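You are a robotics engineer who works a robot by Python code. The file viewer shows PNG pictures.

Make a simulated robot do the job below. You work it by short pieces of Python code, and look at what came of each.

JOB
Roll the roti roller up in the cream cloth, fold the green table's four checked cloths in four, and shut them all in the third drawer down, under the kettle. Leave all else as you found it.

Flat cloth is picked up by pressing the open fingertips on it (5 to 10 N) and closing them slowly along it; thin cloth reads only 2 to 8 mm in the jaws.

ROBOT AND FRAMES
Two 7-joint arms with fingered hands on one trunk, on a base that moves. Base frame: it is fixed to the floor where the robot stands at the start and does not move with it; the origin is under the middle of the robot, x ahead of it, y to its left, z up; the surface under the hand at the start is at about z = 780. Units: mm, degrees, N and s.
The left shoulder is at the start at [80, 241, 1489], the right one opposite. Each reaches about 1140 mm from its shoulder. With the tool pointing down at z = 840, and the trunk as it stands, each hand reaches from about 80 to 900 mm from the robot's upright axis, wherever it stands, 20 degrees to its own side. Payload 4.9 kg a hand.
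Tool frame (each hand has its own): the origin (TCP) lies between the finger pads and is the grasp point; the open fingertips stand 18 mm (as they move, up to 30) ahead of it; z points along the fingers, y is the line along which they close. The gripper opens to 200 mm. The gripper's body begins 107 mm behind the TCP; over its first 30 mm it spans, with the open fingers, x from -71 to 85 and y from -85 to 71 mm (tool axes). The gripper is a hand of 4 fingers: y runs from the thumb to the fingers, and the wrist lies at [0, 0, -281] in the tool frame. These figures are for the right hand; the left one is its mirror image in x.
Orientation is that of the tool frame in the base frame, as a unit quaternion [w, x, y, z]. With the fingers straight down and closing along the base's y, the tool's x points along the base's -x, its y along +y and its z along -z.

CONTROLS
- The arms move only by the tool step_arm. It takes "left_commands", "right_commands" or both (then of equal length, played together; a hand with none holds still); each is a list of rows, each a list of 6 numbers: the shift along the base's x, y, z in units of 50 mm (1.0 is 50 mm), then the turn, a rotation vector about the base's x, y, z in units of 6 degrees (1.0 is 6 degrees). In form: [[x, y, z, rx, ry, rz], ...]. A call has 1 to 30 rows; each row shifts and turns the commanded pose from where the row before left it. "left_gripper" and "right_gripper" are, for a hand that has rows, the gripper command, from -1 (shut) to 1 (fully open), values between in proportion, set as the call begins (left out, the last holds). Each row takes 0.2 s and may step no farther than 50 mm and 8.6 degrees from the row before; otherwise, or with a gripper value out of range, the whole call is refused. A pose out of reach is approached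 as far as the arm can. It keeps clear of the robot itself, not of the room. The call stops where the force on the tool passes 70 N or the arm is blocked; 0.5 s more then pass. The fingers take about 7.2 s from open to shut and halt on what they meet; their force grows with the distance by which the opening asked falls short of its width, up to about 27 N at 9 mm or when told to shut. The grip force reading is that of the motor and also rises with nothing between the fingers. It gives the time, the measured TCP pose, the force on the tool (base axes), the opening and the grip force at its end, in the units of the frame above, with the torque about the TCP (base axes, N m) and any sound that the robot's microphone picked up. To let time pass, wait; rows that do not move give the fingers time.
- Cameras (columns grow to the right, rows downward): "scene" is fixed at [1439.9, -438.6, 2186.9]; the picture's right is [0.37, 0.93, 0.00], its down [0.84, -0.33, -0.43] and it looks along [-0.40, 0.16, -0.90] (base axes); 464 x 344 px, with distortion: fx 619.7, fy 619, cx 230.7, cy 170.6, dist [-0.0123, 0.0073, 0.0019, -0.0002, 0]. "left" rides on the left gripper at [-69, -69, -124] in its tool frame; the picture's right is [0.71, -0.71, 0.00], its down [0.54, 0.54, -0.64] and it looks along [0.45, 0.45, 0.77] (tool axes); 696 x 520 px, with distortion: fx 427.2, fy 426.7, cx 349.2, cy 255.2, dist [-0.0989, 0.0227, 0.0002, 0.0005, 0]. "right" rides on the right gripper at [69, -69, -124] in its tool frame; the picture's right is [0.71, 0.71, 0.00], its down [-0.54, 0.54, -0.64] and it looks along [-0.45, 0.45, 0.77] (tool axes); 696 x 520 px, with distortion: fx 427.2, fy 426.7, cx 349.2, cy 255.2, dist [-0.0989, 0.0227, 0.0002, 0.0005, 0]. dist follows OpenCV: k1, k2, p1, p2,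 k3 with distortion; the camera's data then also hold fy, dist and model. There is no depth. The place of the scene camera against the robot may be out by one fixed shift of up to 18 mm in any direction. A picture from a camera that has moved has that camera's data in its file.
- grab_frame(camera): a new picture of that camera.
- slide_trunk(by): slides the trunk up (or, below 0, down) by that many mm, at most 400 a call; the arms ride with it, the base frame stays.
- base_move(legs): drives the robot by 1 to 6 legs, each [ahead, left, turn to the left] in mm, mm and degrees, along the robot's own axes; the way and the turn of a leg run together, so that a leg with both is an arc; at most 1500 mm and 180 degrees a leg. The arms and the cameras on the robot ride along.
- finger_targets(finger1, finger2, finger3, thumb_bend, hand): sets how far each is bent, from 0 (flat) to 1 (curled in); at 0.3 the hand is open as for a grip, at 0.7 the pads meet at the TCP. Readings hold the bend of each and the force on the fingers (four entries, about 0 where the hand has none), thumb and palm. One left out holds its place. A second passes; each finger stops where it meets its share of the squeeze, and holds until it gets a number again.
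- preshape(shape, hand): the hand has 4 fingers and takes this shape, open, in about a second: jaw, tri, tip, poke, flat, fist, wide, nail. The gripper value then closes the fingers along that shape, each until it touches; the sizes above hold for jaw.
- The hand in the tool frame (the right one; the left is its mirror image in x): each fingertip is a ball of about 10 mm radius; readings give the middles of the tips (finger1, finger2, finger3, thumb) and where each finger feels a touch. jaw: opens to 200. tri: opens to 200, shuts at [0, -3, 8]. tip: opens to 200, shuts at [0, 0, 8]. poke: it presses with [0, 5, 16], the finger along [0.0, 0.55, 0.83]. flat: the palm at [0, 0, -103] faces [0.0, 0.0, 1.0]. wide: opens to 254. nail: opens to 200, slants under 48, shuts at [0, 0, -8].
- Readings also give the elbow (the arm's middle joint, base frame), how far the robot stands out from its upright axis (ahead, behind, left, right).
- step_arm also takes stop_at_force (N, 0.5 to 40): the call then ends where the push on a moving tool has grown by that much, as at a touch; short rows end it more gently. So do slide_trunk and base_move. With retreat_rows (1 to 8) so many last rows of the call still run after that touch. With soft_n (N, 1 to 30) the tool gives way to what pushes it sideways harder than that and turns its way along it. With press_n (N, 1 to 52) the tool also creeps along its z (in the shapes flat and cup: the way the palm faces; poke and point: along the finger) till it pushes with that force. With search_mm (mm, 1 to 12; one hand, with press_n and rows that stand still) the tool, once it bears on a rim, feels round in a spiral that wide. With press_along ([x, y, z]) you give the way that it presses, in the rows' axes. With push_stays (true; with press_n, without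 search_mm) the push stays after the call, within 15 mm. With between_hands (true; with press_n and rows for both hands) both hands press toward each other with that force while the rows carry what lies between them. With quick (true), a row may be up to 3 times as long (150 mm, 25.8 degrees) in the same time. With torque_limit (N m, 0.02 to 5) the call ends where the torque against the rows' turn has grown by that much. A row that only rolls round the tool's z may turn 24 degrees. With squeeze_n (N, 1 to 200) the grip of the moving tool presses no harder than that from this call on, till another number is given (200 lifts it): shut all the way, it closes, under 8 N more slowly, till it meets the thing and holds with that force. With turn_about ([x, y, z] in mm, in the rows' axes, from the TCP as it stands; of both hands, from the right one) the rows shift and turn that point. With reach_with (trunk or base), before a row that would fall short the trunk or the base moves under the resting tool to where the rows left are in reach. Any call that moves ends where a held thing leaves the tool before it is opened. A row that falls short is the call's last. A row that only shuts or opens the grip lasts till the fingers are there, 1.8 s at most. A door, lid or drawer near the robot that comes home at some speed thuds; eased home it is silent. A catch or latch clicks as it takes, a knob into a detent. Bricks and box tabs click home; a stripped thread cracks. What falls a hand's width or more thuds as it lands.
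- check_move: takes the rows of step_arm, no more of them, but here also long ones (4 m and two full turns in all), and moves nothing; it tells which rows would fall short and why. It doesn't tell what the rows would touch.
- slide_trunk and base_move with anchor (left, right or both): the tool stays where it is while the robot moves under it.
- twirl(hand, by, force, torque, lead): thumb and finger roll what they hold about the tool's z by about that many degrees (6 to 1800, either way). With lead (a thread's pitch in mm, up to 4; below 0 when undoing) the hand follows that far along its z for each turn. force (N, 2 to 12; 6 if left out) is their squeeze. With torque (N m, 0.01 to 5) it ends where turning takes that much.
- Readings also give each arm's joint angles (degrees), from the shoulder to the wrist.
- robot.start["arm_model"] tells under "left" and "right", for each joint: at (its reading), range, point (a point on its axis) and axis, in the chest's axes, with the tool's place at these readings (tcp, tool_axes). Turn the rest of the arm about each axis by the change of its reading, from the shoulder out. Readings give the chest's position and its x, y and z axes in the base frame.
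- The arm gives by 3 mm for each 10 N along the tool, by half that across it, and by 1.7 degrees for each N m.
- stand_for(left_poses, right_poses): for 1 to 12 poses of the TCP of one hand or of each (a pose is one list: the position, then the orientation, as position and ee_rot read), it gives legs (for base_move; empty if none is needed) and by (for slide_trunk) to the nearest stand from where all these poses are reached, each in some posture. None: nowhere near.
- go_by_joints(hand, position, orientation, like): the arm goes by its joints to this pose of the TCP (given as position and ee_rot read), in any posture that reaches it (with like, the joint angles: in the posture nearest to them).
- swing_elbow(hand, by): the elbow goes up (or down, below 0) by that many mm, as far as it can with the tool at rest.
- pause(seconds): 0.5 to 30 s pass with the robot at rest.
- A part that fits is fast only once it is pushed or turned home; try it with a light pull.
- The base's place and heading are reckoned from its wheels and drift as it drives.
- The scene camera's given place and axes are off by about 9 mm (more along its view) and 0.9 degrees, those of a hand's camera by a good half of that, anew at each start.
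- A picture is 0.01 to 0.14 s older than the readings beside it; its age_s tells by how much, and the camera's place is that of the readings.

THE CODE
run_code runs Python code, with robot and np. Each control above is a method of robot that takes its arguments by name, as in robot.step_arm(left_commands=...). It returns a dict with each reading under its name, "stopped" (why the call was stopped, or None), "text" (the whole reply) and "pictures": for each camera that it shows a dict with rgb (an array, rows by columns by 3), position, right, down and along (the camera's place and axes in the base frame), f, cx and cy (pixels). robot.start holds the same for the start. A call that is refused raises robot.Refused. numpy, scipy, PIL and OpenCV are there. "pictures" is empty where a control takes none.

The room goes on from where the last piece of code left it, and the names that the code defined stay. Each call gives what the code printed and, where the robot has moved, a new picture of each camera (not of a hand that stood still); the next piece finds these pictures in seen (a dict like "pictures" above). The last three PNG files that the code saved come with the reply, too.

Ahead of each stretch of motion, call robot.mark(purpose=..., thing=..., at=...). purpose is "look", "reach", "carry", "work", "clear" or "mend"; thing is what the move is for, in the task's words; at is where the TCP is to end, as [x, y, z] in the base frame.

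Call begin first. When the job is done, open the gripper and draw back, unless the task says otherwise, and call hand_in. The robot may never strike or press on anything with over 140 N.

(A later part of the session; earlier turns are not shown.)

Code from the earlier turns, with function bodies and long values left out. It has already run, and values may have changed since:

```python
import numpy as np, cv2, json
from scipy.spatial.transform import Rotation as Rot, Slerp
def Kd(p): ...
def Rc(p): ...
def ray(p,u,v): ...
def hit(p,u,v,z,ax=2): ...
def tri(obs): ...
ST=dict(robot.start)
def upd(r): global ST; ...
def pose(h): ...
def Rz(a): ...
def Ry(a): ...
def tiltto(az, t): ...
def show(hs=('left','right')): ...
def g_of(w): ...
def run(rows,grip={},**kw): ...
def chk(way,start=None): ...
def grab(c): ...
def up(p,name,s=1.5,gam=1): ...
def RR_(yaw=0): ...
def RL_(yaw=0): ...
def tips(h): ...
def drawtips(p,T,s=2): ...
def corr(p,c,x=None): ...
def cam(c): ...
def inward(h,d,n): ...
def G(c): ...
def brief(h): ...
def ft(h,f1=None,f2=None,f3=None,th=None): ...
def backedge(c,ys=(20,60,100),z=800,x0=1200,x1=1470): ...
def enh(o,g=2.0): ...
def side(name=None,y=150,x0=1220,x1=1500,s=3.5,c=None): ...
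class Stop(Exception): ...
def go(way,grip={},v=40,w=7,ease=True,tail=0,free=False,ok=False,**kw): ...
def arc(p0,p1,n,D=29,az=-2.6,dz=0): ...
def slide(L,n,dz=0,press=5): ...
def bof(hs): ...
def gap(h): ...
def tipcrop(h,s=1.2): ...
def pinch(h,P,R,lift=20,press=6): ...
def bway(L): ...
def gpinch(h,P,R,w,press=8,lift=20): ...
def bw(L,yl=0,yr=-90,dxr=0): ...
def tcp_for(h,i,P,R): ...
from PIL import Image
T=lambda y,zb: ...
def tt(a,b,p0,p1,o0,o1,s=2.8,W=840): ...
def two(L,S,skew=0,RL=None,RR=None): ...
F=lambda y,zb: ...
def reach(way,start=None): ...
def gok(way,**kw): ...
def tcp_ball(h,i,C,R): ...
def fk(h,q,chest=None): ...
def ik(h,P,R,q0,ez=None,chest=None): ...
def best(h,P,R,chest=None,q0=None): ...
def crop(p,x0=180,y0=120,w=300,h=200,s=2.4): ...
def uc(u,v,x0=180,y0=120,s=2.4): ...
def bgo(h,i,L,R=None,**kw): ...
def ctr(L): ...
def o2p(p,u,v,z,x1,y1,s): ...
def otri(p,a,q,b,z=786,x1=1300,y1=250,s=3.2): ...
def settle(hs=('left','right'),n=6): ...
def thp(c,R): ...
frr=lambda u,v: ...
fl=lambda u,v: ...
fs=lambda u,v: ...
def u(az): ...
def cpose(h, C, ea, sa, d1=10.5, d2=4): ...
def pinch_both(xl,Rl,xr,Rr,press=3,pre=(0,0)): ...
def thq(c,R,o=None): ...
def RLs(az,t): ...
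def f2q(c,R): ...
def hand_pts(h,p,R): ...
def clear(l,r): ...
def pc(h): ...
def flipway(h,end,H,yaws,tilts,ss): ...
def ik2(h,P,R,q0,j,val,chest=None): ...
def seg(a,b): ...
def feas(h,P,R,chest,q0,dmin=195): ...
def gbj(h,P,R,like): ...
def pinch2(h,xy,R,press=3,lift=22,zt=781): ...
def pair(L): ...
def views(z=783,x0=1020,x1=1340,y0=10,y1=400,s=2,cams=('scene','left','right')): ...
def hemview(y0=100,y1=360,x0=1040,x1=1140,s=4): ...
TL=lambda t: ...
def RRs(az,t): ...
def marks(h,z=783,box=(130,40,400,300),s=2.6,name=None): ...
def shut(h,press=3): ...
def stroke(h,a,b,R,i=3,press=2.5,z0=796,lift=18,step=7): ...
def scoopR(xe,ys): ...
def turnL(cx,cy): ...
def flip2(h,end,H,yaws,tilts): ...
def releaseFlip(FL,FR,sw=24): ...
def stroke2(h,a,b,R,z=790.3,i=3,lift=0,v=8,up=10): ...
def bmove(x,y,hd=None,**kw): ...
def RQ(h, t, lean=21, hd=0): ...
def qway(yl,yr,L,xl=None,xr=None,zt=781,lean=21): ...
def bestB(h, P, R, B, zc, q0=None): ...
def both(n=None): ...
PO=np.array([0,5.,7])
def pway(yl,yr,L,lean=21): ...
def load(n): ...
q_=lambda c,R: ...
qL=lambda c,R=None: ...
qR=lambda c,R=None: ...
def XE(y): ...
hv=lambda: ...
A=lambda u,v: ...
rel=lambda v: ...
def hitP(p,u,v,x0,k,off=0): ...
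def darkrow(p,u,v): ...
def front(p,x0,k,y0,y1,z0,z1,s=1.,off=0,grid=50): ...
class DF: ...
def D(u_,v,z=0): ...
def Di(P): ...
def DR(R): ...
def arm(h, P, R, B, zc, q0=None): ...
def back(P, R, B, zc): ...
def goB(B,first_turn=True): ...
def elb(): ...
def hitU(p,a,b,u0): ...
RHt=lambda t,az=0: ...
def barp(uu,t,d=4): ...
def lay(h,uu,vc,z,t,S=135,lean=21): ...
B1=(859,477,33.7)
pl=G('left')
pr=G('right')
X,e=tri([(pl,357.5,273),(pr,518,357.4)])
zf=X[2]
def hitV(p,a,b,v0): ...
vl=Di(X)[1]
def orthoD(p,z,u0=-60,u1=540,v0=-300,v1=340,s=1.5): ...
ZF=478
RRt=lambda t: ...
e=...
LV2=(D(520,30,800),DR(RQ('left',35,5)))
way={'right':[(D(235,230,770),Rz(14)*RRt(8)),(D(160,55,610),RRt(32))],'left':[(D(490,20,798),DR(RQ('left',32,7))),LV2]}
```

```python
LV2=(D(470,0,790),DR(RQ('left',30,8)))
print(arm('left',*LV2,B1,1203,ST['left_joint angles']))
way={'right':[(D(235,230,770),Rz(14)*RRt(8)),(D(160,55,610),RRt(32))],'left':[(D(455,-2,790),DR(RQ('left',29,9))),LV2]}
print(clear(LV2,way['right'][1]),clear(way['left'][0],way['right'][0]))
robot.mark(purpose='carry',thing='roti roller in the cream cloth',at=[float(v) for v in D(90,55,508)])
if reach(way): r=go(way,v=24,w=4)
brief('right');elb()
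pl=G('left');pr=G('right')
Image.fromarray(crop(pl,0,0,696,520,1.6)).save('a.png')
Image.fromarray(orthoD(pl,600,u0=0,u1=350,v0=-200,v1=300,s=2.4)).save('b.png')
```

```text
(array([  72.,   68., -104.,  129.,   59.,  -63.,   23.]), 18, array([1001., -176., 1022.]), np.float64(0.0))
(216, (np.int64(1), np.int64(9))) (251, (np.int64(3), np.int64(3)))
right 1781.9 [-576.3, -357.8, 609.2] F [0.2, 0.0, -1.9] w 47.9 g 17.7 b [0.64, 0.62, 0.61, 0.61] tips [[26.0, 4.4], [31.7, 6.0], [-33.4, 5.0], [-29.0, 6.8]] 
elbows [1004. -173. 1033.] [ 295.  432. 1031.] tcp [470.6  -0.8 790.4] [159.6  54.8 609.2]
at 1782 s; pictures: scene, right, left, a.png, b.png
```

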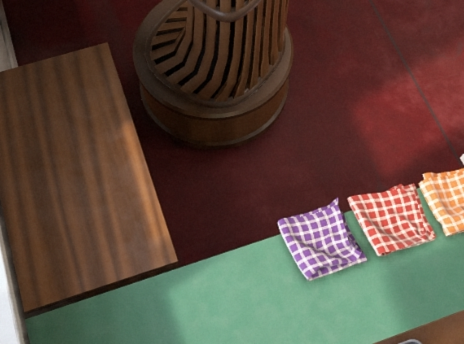

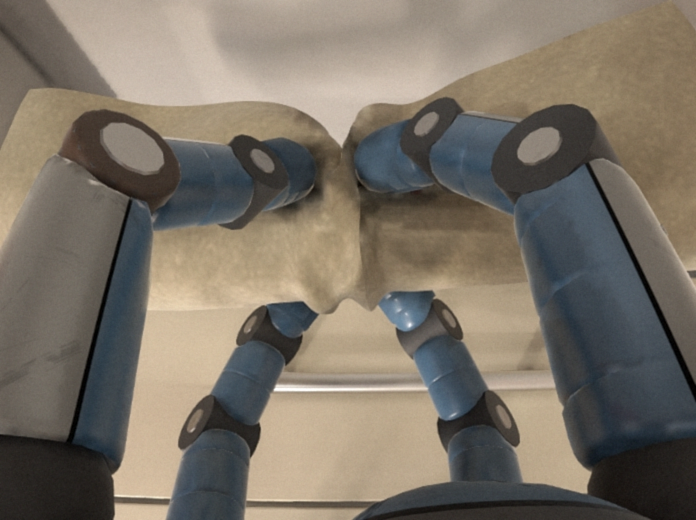

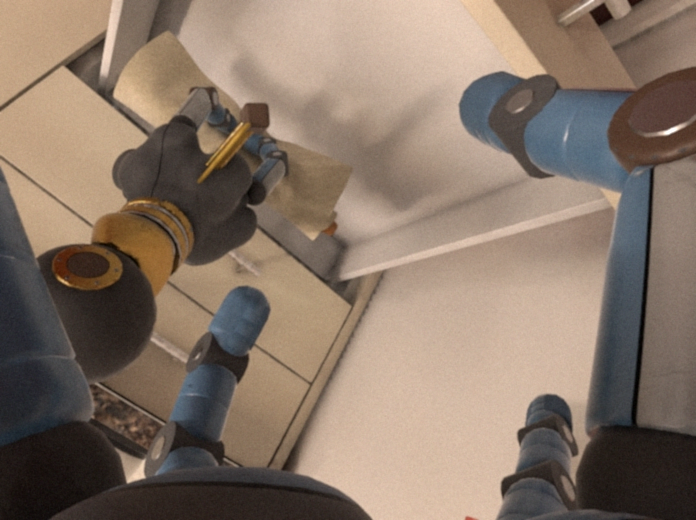

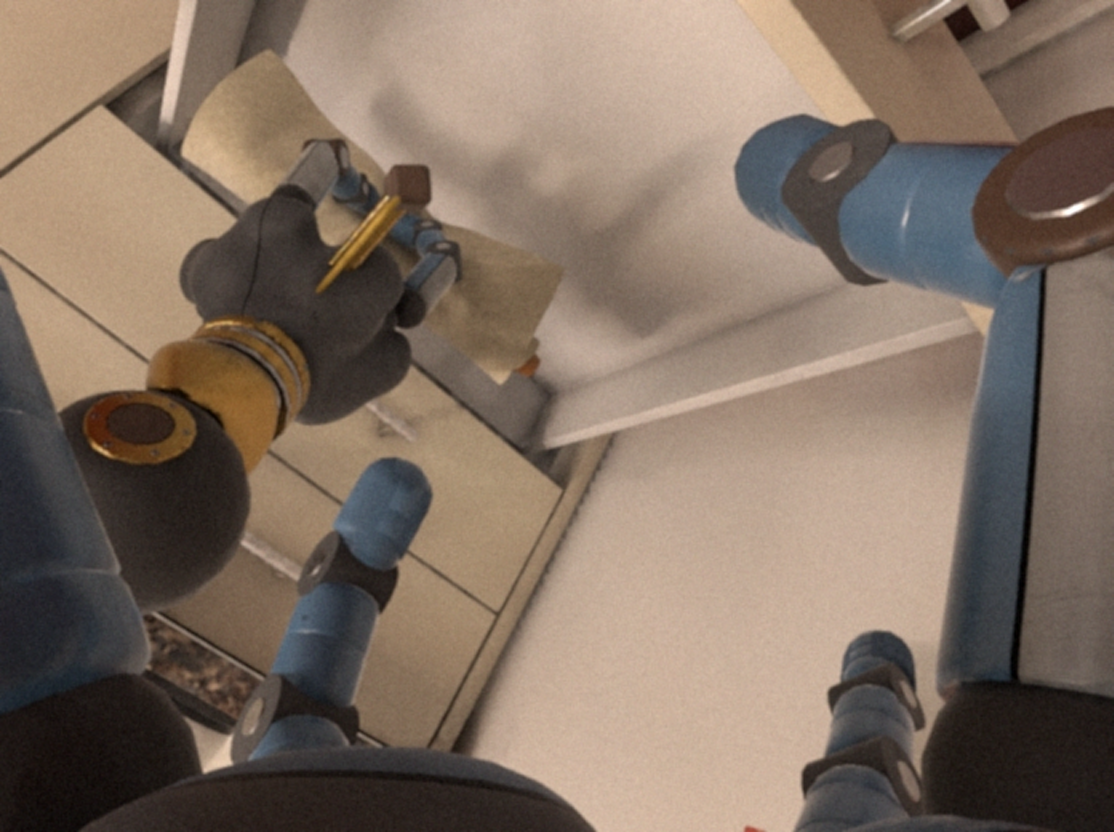

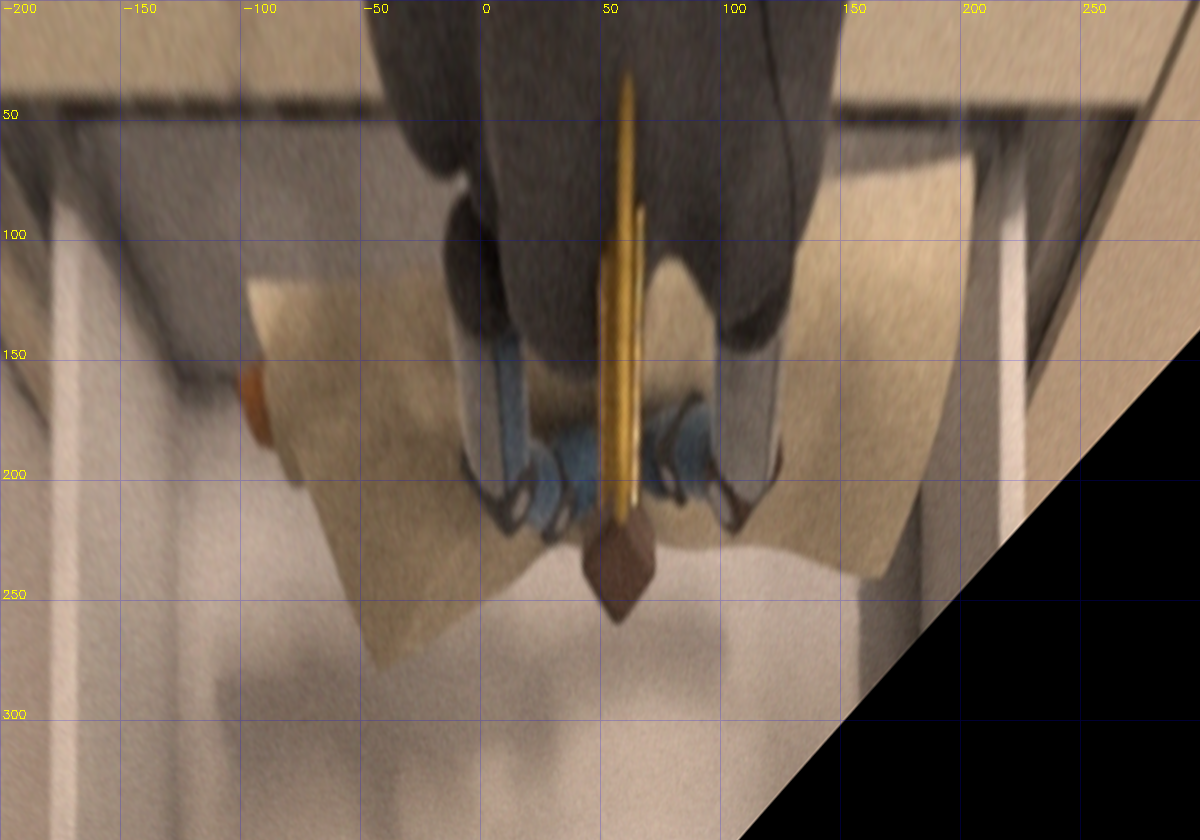

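```python
for a,b in [((352,167),(675,2)),((169,31),(29,89))]:
    X,e=tri([(pl,*a),(pr,*b)]);print(Di(X).round(),e)
Image.fromarray(np.hstack([crop(pl,270,130,120,130,6),crop(pl,100,15,120,130,6)])).save('a.png')
```

```text
[198. -66. 532.] [1.4 1.4]
[160. 193. 540.] [0.8 0.8]
at 1782 s; pictures: a.png
```

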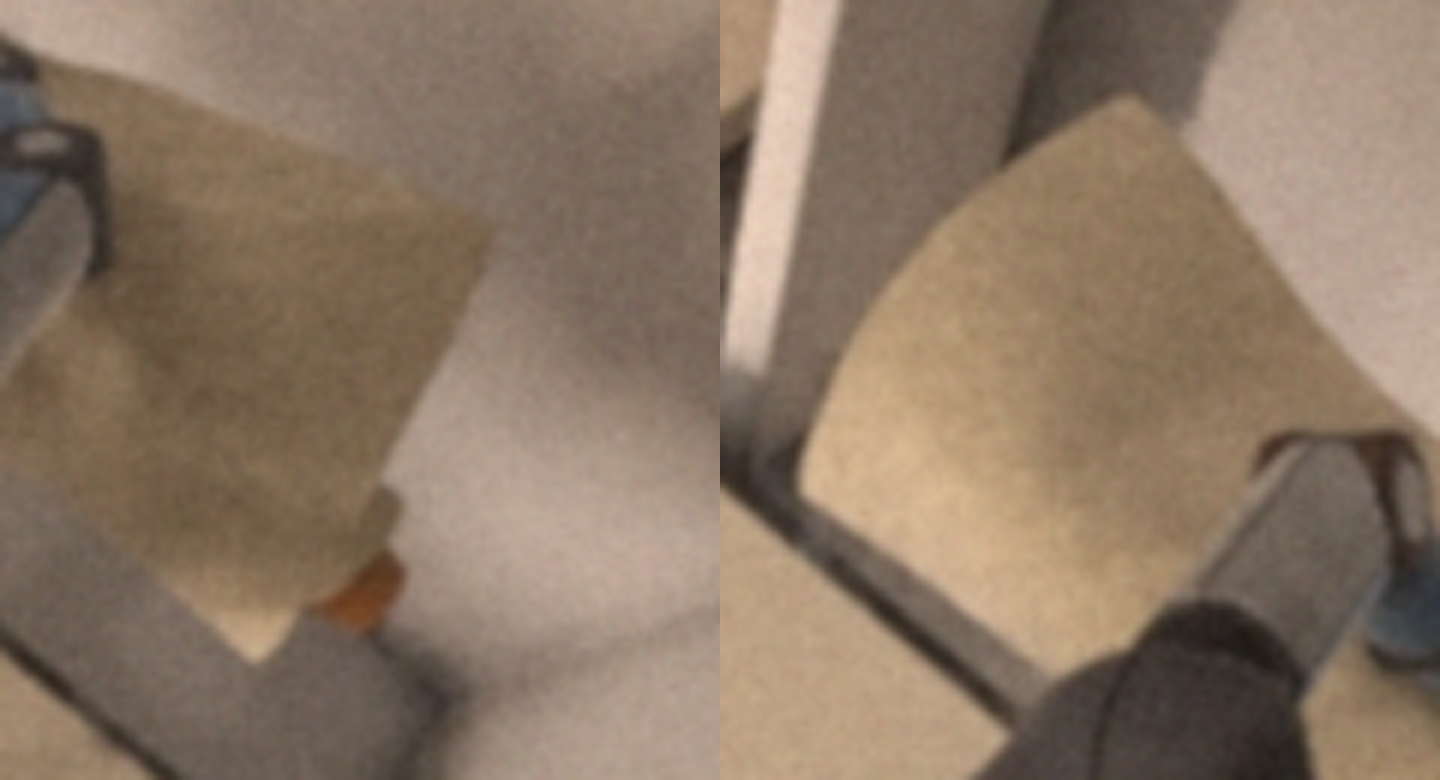

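```python
VR=35
way={'right':[(D(120,45,592),RRt(43)),(D(88,VR,574),RRt(50))]}
robot.mark(purpose='carry',thing='roti roller in the cream cloth',at=[float(v) for v in D(145,VR,511)])
way2={'right':[(D(100,VR,556),RRt(49)),(D(128,VR,530),RRt(44)),(D(145,VR,513),RRt(38))]}
if reach({'right':way['right']+way2['right']}):
    r=go(way,v=14,w=4);brief('right')
    pl=G('left');pr=G('right');A=crop(pl,40,0,400,340,2)
    r=go(way2,v=8,w=3,stop_at_force=8,ok=True);brief('right');elb()
    pl=G('left');pr=G('right')
    Image.fromarray(np.hstack([A,crop(pl,40,0,400,340,2)])).save('a.png')
```

```text
right 1784.1 [-650.0, -372.8, 574.1] F [0.5, -1.6, 0.2] w 47.9 g 17.9 b [0.64, 0.62, 0.61, 0.61] tips [[26.0, 4.4], [30.8, 5.8], [-33.4, 5.0], [-29.0, 6.8]] 
right 1788.3 [-592.2, -376.5, 512.9] F [-1.3, -1.2, -1.7] w 47.9 g 18.2 b [0.64, 0.62, 0.61, 0.61] tips [[26.0, 4.4], [30.8, 5.8], [-33.4, 5.0], [-29.0, 6.8]] 
elbows [1004. -173. 1033.] [371. 376. 973.] tcp [470.6  -0.8 790.3] [145.1  35.  512.9]
at 1788 s; pictures: scene, right, a.png
```

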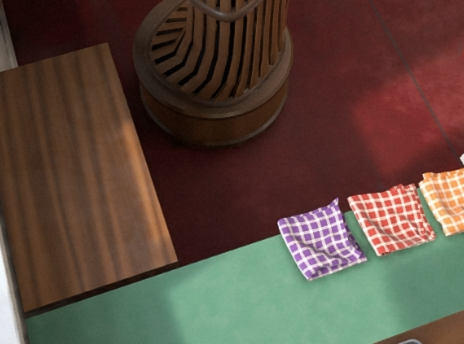

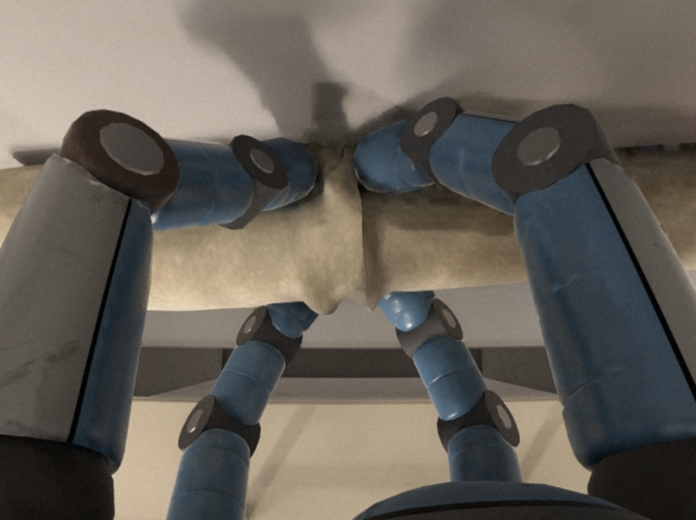

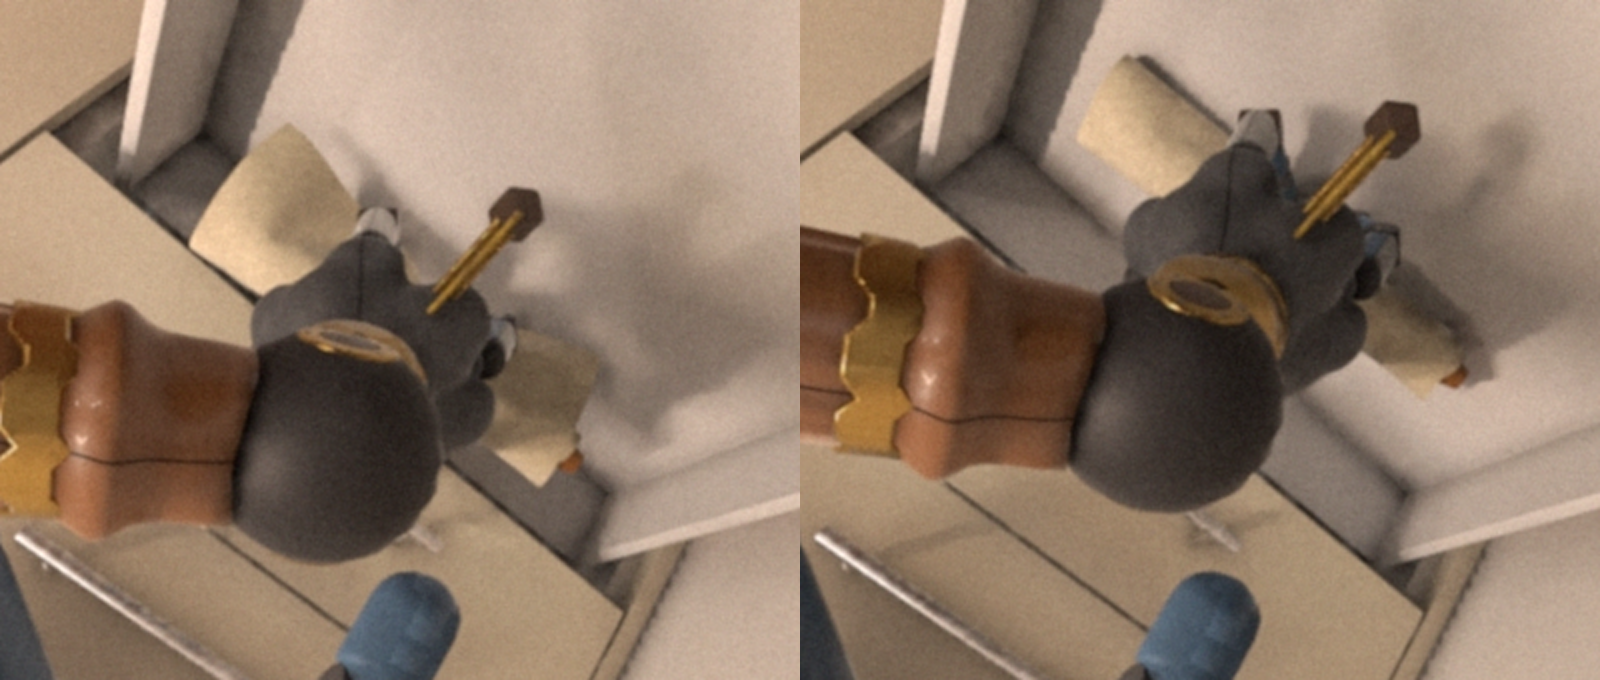

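```python
robot.mark(purpose='carry',thing='roti roller in the cream cloth',at=[float(v) for v in D(82,VR,517)])
r=go({'right':[(D(145,VR,511),RRt(32))]},v=4,w=2,free=True)
r=go({'right':[(D(145,VR,517),RRt(30))]},grip={'right':84},v=2,w=2,tail=4,squeeze_n=200,free=True);brief('right')
pl=G('left');pr=G('right');A=crop(pl,40,0,400,340,2);B_=pr['rgb']
Image.fromarray(A).save('a.png')
```

```text
right 1791.8 [-592.7, -377.0, 517.2] F [-0.3, -1.1, -0.8] w 85.0 g 0.0 b [0.53, 0.53, 0.53, 0.53] tips [[52.2, 8.1], [51.9, 8.5], [-52.5, 7.5], [-52.5, 8.4]]
at 1792 s; pictures: scene, right, a.png
```

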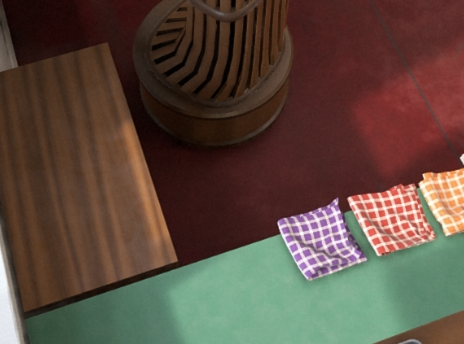

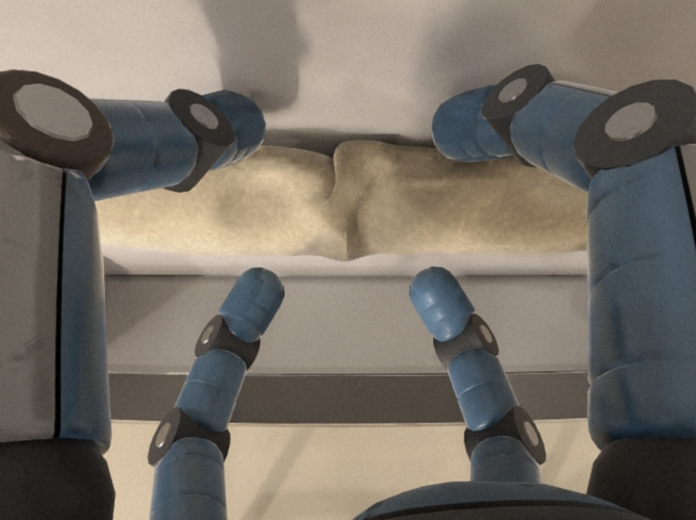

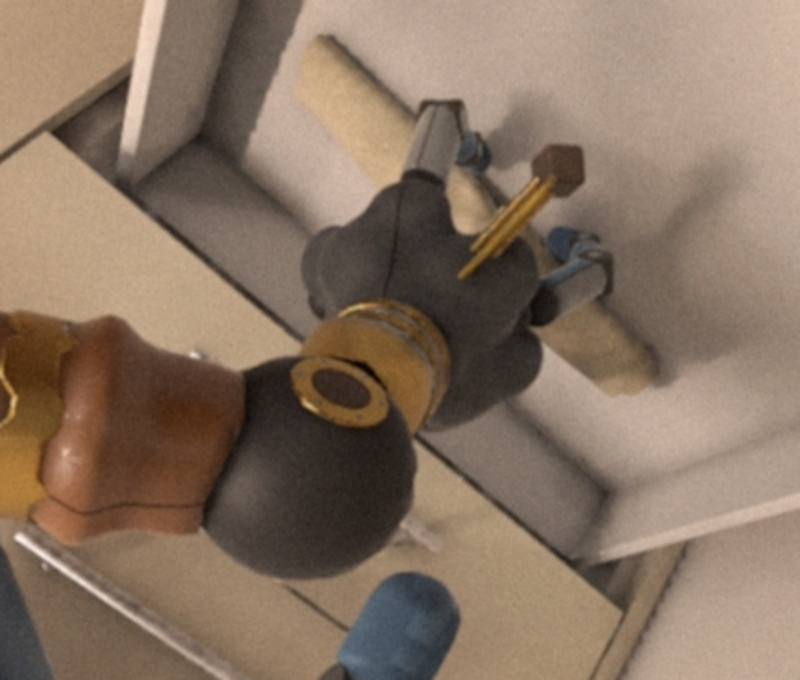

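```python
r=go({'right':[(D(135,VR,514),RRt(30)),(D(84,VR,514),RRt(32))]},v=6,w=2,stop_at_force=8,ok=True,free=True);brief('right')
pl=G('left');pr=G('right');A=crop(pl,40,0,400,340,2)
robot.mark(purpose='clear',thing='roti roller in the cream cloth',at=[float(v) for v in D(230,130,720)])
RV=(D(240,150,730),DR(RQ('right',25,10)))
r=gok({'right':[(D(110,VR,550),RRt(32)),(D(170,70,630),Rz(-12)*RRt(30)),RV]},v=25,w=6);brief('right');elb()
pl=G('left');pr=G('right')
Image.fromarray(np.hstack([A,crop(pl,40,0,400,340,2)])).save('a.png')
Image.fromarray(np.hstack([orthoD(pl,ZF+22,u0=-60,u1=300,s=1.3),orthoD(pr,ZF+22,u0=-60,u1=300,s=1.3)])).save('b.png')
```

```text
right 1794.9 [-653.5, -372.7, 514.6] F [2.3, -1.1, 4.5] w 85.0 g 0.0 b [0.53, 0.53, 0.53, 0.53] tips [[52.2, 8.1], [51.9, 8.5], [-52.5, 7.5], [-52.5, 8.4]] 
right 1798.2 [-489.1, -267.6, 729.3] F [0.5, 0.0, -0.9] w 83.5 g 0.0 b [0.53, 0.53, 0.53, 0.54] tips [[52.2, 8.1], [51.9, 8.5], [-52.5, 7.5], [-52.4, 9.5]] 
elbows [1004. -173. 1033.] [ 253.  602. 1010.] tcp [470.2  -1.2 790.2] [240.1 151.1 729.3]
at 1798 s; pictures: scene, right, a.png, b.png
```

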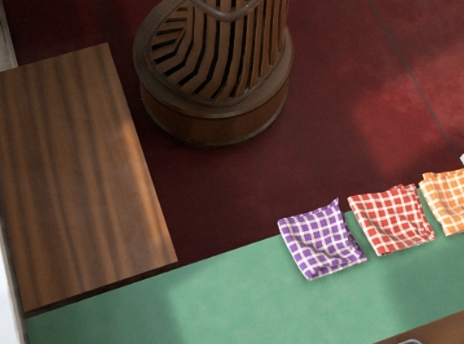

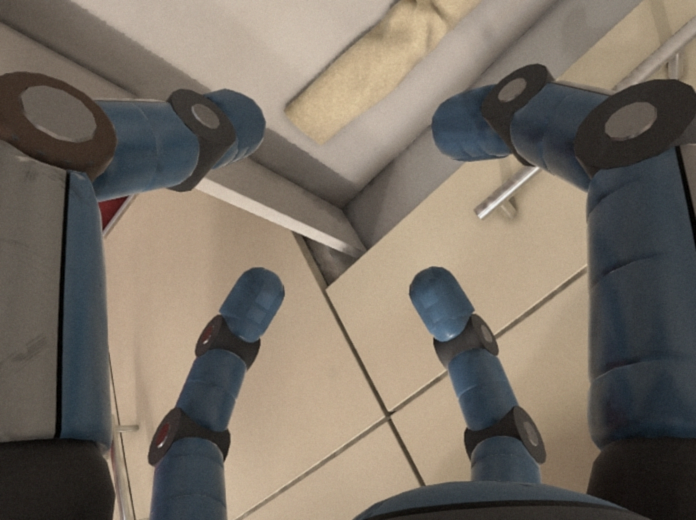

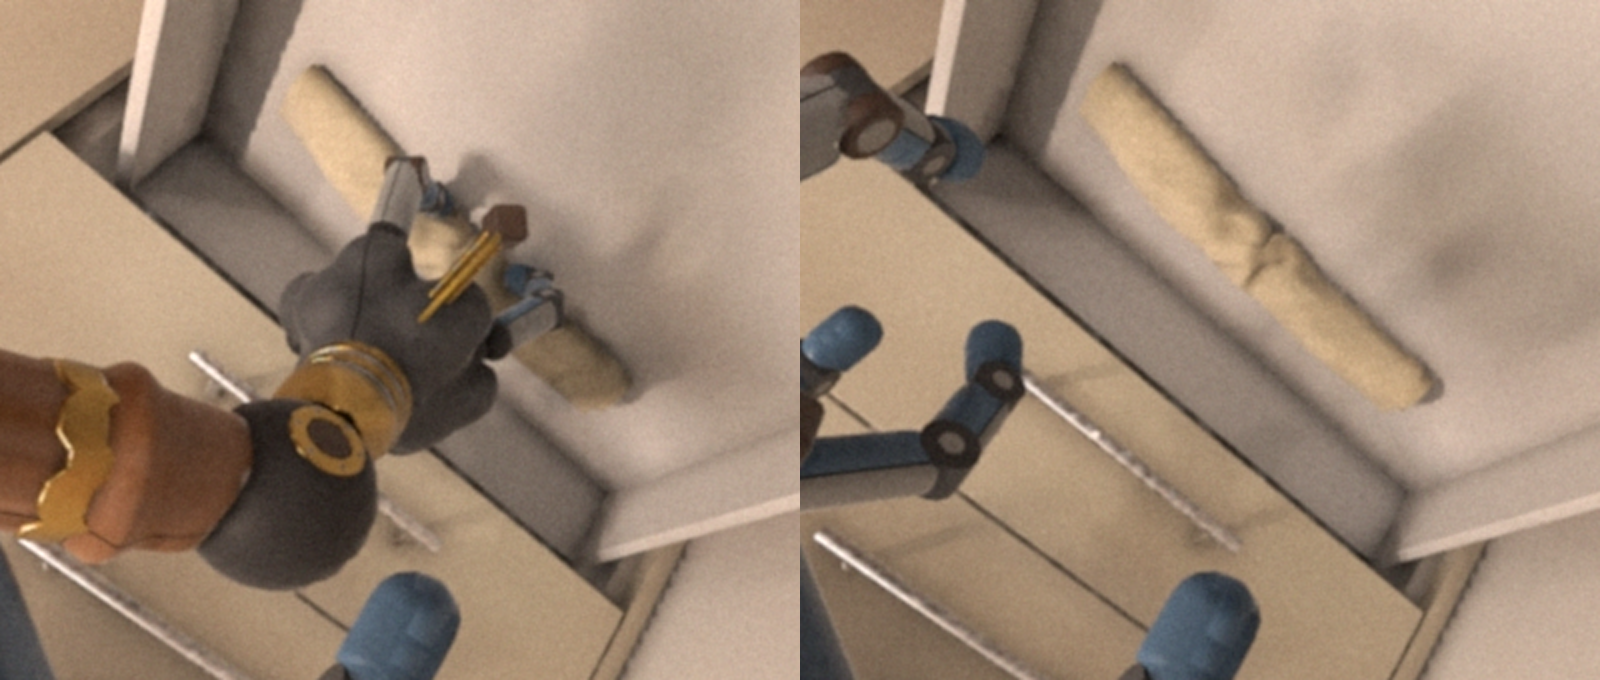

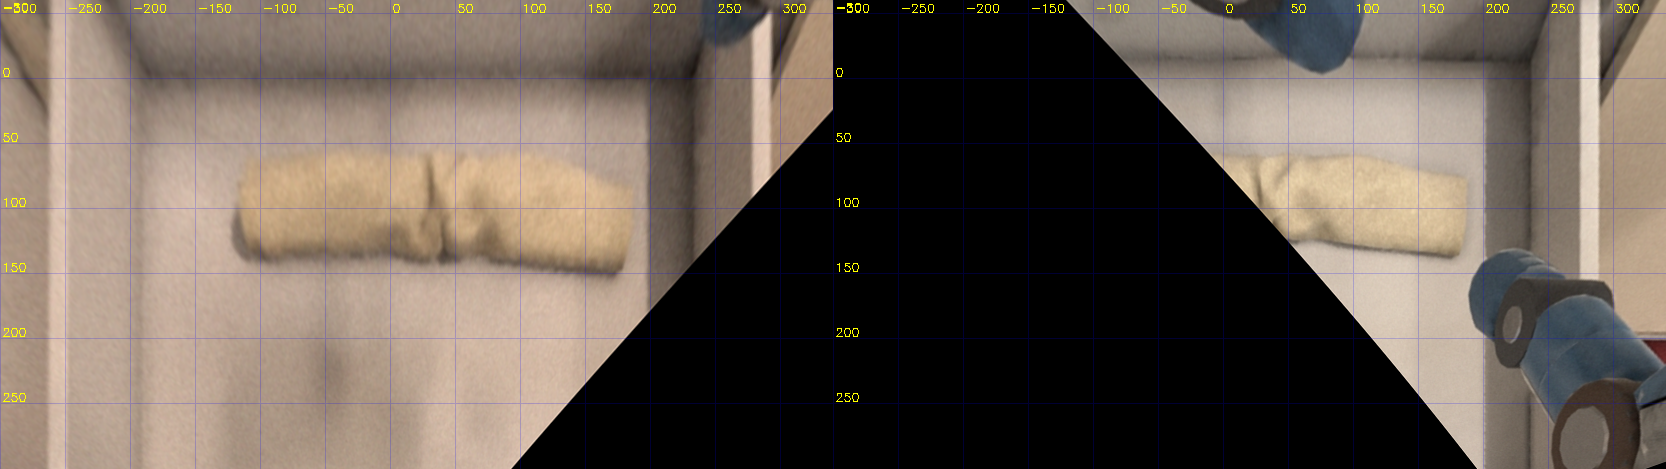

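```python
def layway(col,L,S=135):
    vl=-115 if col=='L' else 155-S
    ll,lr=(5,19) if col=='L' else (19,5)
    return {h:[thq(D(uu,v,ZF+z),DR(RQ(h,t,l)),PO) for uu,z,t in L] for h,v,l in (('left',vl,ll),('right',vl+S,lr))}
LAY=[(230,230,25),(165,125,38),(250,95,30),(338,38,20)]
for B in [(859,477,33.7),(810,450,30),(800,480,33.7),(780,440,28)]:
  for zc in (1203,1260):
    print(B,zc)
    for col in 'LR':
      W=layway(col,LAY)
      for h in W:
        q0=[60,45,-100,90,60,-50,0] if h=='left' else [30,60,-100,90,40,-70,80];out=[]
        for P,R in W[h]:
            q,m,e,err=arm(h,P,R,B,zc,q0);q0=q;out.append((m,int(q[3]),int(e[1]) if h=='left' else int(e[0]),float(err)))
        print('  ',col,h,out)
# pickup in the robot's own frame, table edge 670 ahead
X,Y,H=ST['robot x, y, heading']
for zc in (1203,1260,1440):
  for h,y in (('left',57),('right',-57)):
    q0=[60,45,-100,90,60,-50,0];out=[]
    for dx,z,t in [(-60,870,15),(-48,757,50),(-10,757,50),(-1,795,6),(-1,960,12),(-60,960,20)]:
        P,R=thq((670+dx,y,z),RQ(h,t));q,m,e,err=bestB(h,P,R,(0,0,0),zc,q0);q0=q
        el=Rz(-H).apply(e-np.array(ST['chest position']))+[8,0,zc]
        out.append((m,[int(x) for x in el],float(err)))
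    print(zc,h,out)
```

```text
(859, 477, 33.7) 1203
   L left [(54, 78, -144, 0.0), (59, 61, -89, 0.0), (54, 71, -108, 0.0), (48, 73, -113, 0.0)]
   L right [(38, 93, 290, 0.0), (48, 78, 317, 0.0), (47, 82, 336, 0.0), (49, 81, 368, 0.0)]
   R left [(53, 83, -124, 0.0), (63, 66, -65, 0.0), (55, 75, -84, 0.0), (48, 78, -88, 0.0)]
   R right [(30, 105, 240, 0.0), (31, 90, 265, 0.0), (32, 94, 279, 0.0), (32, 93, 305, 0.0)]
(859, 477, 33.7) 1260
   L left [(57, 73, -128, 0.0), (49, 51, -62, 0.0), (55, 62, -86, 0.0), (49, 64, -89, 0.0)]
   L right [(43, 88, 306, 0.0), (48, 69, 339, 0.0), (48, 74, 357, 0.0), (49, 72, 388, 0.0)]
   R left [(56, 78, -107, 0.0), (54, 56, -37, 0.0), (57, 67, -58, 0.0), (50, 69, -63, 0.0)]
   R right [(30, 100, 268, 0.0), (34, 83, 298, 0.0), (34, 87, 313, 0.0), (34, 85, 343, 0.0)]
(810, 450, 30) 1203
   L left [(50, 93, -183, 0.0), (55, 78, -133, 0.0), (48, 85, -143, 0.0), (41, 87, -143, 0.0)]
   L right [(34, 99, 259, 0.0), (45, 84, 281, 0.0), (43, 87, 303, 0.0), (46, 85, 336, 0.0)]
   R left [(50, 97, -162, 0.0), (55, 81, -109, 0.0), (47, 89, -119, 0.0), (39, 91, -122, 0.0)]
   R right [(30, 110, 195, 0.0), (30, 96, 228, 0.0), (30, 99, 244, 0.0), (30, 97, 274, 0.0)]
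(810, 450, 30) 1260
   L left [(53, 88, -168, 0.0), (54, 70, -114, 0.0), (47, 77, -124, 0.0), (41, 78, -124, 0.0)]
   L right [(39, 94, 276, 0.0), (46, 76, 304, 0.0), (46, 79, 326, 0.0), (48, 77, 361, 0.0)]
   R left [(53, 92, -145, 0.0), (55, 73, -87, 0.0), (47, 81, -98, 0.0), (39, 82, -99, 0.0)]
   R right [(30, 105, 218, 0.0), (30, 89, 253, 0.0), (30, 92, 271, 0.0), (31, 89, 304, 0.0)]
(800, 480, 33.7) 1203
   L left [(51, 88, -154, 0.0), (57, 72, -101, 0.0), (51, 80, -112, 0.0), (44, 82, -113, 0.0)]
   L right [(33, 98, 244, 0.0), (44, 83, 267, 0.0), (42, 86, 288, 0.0), (46, 84, 322, 0.0)]
   R left [(51, 93, -133, 0.0), (57, 77, -79, 0.0), (50, 85, -89, 0.0), (42, 87, -91, 0.0)]
   R right [(30, 109, 178, 0.0), (30, 95, 213, 0.0), (31, 98, 230, 0.0), (31, 96, 260, 0.0)]
(800, 480, 33.7) 1260
   L left [(55, 84, -138, 0.0), (57, 64, -82, 0.0), (50, 72, -95, 0.0), (43, 73, -95, 0.0)]
   L right [(38, 93, 261, 0.0), (46, 75, 290, 0.0), (47, 78, 312, 0.0), (48, 75, 345, 0.0)]
   R left [(54, 88, -117, 0.0), (58, 69, -55, 0.0), (50, 77, -69, 0.0), (42, 78, -69, 0.0)]
   R right [(30, 104, 199, 0.0), (30, 88, 237, 0.0), (31, 91, 256, 0.0), (31, 88, 289, 0.0)]
(780, 440, 28) 1203
   L left [(47, 100, -196, 0.0), (50, 85, -145, 0.0), (41, 92, -153, 0.0), (36, 93, -153, 0.0)]
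   L right [(31, 101, 240, 0.0), (43, 87, 261, 0.0), (41, 89, 284, 0.0), (45, 87, 320, 0.0)]
   R left [(43, 104, -174, 0.0), (50, 89, -120, 0.0), (42, 95, -130, 0.0), (34, 96, -133, 0.0)]
   R right [(30, 112, 169, 0.0), (30, 98, 210, 0.0), (30, 101, 225, 0.0), (30, 99, 258, 0.0)]
(780, 440, 28) 1260
   L left [(47, 95, -179, 0.0), (50, 78, -127, 0.0), (43, 84, -135, 0.0), (36, 85, -135, 0.0)]
   L right [(36, 96, 258, 0.0), (45, 79, 285, 0.0), (46, 82, 308, 0.0), (47, 79, 343, 0.0)]
   R left [(48, 99, -157, 0.0), (50, 81, -102, 0.0), (41, 88, -113, 0.0), (33, 88, -114, 0.0)]
   R right [(30, 108, 190, 0.0), (30, 91, 236, 0.0), (30, 94, 257, 0.0), (30, 91, 288, 0.0)]
1203 left [(26, [386, 510, 1008], 0.0), (17, [253, 530, 901], 0.0), (22, [273, 521, 905], 0.0), (33, [405, 473, 992], 0.0), (30, [437, 498, 1100], 0.0), (22, [409, 528, 1087], 0.0)]
1203 right [(26, [382, -508, 1009], 0.0), (17, [248, -528, 905], 0.0), (22, [272, -522, 913], 0.0), (34, [403, -472, 998], 0.0), (30, [432, -496, 1100], 0.0), (22, [404, -526, 1085], 0.0)]
1260 left [(28, [359, 497, 1013], 0.0), (23, [193, 495, 904], 0.0), (27, [219, 486, 907], 0.0), (34, [386, 460, 1010], 0.0), (30, [423, 492, 1104], 0.0), (22, [390, 521, 1087], 0.0)]
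1260 right [(28, [355, -495, 1016], 0.0), (23, [183, -486, 901], 0.0), (27, [210, -478, 905], 0.0), (35, [383, -457, 1012], 0.0), (30, [419, -488, 1105], 0.0), (22, [384, -517, 1083], 0.0)]
1440 left [(40, [274, 450, 1090], 0.0), (20, [166, 459, 1054], 0.0), (28, [160, 420, 1034], 0.0), (48, [352, 422, 1128], 0.0), (38, [366, 466, 1172], 0.0), (29, [310, 494, 1144], 0.0)]
1440 right [(40, [271, -448, 1093], 0.0), (20, [165, -456, 1058], 0.0), (28, [159, -418, 1038], 0.0), (49, [351, -419, 1132], 0.0), (38, [363, -464, 1176], 0.0), (29, [305, -490, 1145], 0.0)]
at 1798 s; pictures: none, as the robot has not moved
```

```python
def own(P,R=None):
    X,Y,H=ST['robot x, y, heading'];p=np.array([X,Y,0])+Rz(H).apply(P)
    return p if R is None else (p,Rz(H)*R)
def toown(P):
    X,Y,H=ST['robot x, y, heading'];return Rz(-H).apply(np.array(P,float)-[X,Y,0])
CW={h:own(*thq((610,y,895),RQ(h,15))) for h,y in (('left',62),('right',-62))}
for h in CW: print(h,toown(pose(h)[0]).round(),toown(CW[h][0]).round(),arm(h,*CW[h],B1,1280,ST[h+'_joint angles']))
W={h:[(CW[h][0]-[0,0,77],CW[h][1])] for h in CW}
chk(W)
for a in (0,.25,.5,.75,1):
    pp={h:(pose(h)[0]*(1-a)+W[h][0][0]*a,pose(h)[1]*Rot.from_rotvec(a*(pose(h)[1].inv()*W[h][0][1]).as_rotvec())) for h in W};print(a,clear(pp['left'],pp['right']))
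import linecache
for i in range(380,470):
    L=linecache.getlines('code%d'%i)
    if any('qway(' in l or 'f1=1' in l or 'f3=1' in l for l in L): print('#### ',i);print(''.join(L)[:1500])
```

```text
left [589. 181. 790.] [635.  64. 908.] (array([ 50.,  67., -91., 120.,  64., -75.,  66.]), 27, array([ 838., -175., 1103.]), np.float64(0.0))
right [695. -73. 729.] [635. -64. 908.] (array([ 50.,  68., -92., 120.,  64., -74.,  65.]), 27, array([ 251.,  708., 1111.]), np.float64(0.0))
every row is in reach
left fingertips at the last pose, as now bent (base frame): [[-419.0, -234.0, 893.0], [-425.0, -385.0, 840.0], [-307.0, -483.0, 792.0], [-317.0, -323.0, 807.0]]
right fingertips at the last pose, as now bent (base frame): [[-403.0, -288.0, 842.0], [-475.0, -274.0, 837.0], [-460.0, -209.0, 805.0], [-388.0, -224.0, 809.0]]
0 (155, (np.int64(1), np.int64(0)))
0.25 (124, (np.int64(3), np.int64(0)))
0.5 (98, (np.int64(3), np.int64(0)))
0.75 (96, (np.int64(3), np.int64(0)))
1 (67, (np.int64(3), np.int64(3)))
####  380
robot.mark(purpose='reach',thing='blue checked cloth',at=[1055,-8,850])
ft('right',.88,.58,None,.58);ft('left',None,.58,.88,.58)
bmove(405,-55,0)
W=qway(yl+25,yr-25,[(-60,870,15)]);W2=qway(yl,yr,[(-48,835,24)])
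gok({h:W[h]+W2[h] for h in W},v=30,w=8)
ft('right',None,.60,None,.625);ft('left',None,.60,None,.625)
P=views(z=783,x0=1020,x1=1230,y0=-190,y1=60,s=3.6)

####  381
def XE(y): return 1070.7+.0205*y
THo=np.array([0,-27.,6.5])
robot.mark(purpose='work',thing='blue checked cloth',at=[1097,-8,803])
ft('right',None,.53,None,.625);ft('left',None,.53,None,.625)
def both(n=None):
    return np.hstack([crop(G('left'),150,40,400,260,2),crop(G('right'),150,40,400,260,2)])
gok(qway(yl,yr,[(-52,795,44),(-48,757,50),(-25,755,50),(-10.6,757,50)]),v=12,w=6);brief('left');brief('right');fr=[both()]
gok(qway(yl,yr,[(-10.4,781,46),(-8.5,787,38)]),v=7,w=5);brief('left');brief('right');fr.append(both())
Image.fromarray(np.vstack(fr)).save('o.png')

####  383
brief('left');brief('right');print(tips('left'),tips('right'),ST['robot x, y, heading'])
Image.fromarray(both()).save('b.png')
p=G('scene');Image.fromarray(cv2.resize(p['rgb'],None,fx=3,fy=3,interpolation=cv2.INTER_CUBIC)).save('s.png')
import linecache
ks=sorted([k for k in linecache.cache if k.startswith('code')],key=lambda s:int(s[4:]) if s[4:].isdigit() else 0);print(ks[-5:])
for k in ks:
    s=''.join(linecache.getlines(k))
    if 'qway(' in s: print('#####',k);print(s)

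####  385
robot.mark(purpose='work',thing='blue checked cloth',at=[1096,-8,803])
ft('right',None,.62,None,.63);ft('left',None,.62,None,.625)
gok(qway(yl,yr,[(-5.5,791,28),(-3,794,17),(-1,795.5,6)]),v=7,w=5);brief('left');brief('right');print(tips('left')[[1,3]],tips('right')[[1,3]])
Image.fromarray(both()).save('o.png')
at 1798 s; pictures: scene
```

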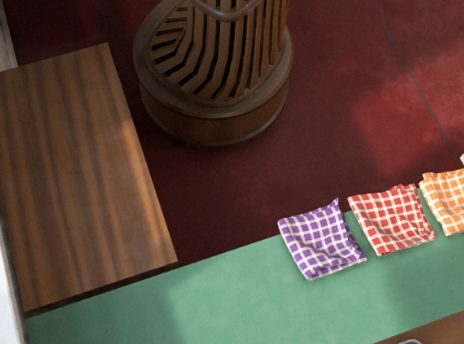

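```python
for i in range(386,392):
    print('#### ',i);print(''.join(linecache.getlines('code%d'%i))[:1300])
robot.mark(purpose='reach',thing='purple checked cloth',at=[1035,-55,880])
ft('left',.45,.53,1.0,.53);ft('right',.45,.53,1.0,.53)
ft('left',.88,.53,None,.625);ft('right',.88,.53,None,.625)
```

```text
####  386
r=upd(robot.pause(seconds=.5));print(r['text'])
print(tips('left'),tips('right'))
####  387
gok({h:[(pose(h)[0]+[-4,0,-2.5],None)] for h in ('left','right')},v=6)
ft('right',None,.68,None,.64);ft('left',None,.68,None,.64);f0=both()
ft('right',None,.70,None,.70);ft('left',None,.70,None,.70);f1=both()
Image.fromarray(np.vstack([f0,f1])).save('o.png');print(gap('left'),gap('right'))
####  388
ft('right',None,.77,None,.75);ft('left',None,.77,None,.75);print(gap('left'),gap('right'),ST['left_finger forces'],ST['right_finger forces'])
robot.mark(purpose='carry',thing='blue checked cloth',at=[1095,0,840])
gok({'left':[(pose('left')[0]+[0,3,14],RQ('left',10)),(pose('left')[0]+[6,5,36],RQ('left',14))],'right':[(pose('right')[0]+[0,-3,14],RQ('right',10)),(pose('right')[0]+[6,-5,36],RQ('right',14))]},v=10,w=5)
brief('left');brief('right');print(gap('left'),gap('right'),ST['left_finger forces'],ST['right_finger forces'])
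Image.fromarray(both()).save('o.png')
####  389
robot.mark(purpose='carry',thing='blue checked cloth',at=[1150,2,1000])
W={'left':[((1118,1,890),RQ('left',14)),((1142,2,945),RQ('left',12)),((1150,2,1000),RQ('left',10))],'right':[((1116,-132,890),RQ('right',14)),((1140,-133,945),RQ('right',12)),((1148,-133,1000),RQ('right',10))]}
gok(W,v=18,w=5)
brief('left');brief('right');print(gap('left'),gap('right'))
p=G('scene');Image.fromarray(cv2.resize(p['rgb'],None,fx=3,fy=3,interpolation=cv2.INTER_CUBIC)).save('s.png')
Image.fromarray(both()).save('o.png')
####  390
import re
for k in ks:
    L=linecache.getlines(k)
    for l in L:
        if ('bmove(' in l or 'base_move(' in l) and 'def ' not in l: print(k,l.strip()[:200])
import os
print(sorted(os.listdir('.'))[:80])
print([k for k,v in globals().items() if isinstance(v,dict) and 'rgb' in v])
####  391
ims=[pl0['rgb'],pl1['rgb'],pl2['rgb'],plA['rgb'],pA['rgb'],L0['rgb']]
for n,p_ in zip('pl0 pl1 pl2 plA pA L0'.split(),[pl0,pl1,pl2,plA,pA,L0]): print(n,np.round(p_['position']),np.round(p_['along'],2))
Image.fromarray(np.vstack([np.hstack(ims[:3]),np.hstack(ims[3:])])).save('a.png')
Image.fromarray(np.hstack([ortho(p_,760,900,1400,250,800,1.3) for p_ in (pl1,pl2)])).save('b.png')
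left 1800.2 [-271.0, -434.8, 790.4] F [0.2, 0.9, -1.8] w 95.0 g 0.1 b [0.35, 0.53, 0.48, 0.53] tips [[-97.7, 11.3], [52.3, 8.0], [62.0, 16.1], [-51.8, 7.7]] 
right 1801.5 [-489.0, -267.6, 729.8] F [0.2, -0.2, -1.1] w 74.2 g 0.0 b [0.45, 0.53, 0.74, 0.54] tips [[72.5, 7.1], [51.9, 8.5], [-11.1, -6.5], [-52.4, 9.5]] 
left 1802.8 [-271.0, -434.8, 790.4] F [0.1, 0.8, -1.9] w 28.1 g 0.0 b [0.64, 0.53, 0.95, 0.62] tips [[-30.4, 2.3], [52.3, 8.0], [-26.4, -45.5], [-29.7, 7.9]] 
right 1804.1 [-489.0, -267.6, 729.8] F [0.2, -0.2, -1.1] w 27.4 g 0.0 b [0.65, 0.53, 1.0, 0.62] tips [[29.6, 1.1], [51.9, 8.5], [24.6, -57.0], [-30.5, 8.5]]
at 1804 s; pictures: scene, right, left
```

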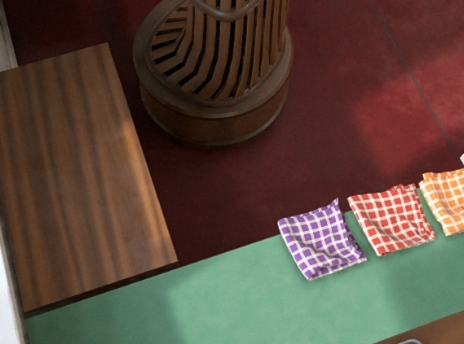

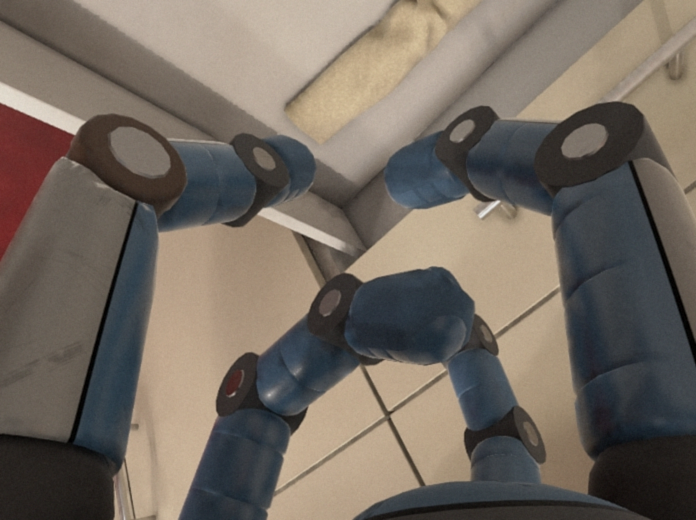

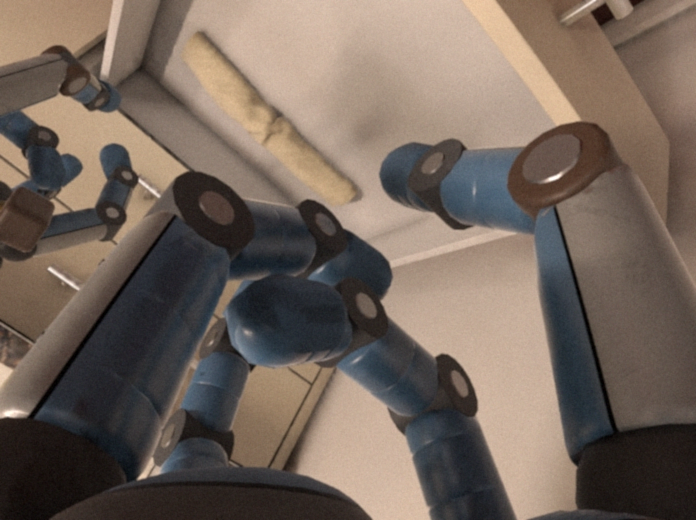

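```python
r=upd(robot.slide_trunk(by=77));brief('left');brief('right');print(ST['chest position'])
if min(ST['left_bend'][0],ST['right_bend'][0])>.8:
    gok({h:[CW[h]] for h in CW},v=30,w=7);elb();print(ST['stands out'],ST['left_joint angles'],ST['right_joint angles'])
```

```text
left 1805.7 [-269.8, -430.6, 865.5] F [0.7, 0.9, -1.2] w 31.3 g 0.1 b [0.86, 0.53, 1.0, 0.62] tips [[15.9, -24.4], [52.3, 8.0], [-24.3, -58.6], [-29.7, 7.9]] the arm was blocked (no touch is felt); the commanded pose is now the measured one
right 1805.7 [-488.6, -267.0, 806.1] F [-0.1, 0.8, -0.2] w 29.9 g 0.0 b [0.85, 0.53, 1.0, 0.63] tips [[-13.7, -22.2], [51.9, 8.5], [26.3, -57.6], [-30.5, 8.5]] the arm was blocked (no touch is felt); the commanded pose is now the measured one
[146.5, 12.9, 1276.8]
STOP stopped in row 3 (left hand): the arm was blocked (forearm on something outside); the commanded pose is now the measured one
Traceback (most recent call last):
  File "code511", line 3, in <module>
    gok({h:[CW[h]] for h in CW},v=30,w=7);elb();print(ST['stands out'],ST['left_joint angles'],ST['right_joint angles'])
    ~~~^^^^^^^^^^^^^^^^^^^^^^^^^^^^^^^^^^
  File "code191", line 9, in gok
    return go(way,free=True,**kw)
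  File "code40", line 25, in go
    raise Stop(s)
Stop: stopped in row 3 (left hand): the arm was blocked (forearm on something outside); the commanded pose is now the measured one
at 1807 s; pictures: scene, right, left
```

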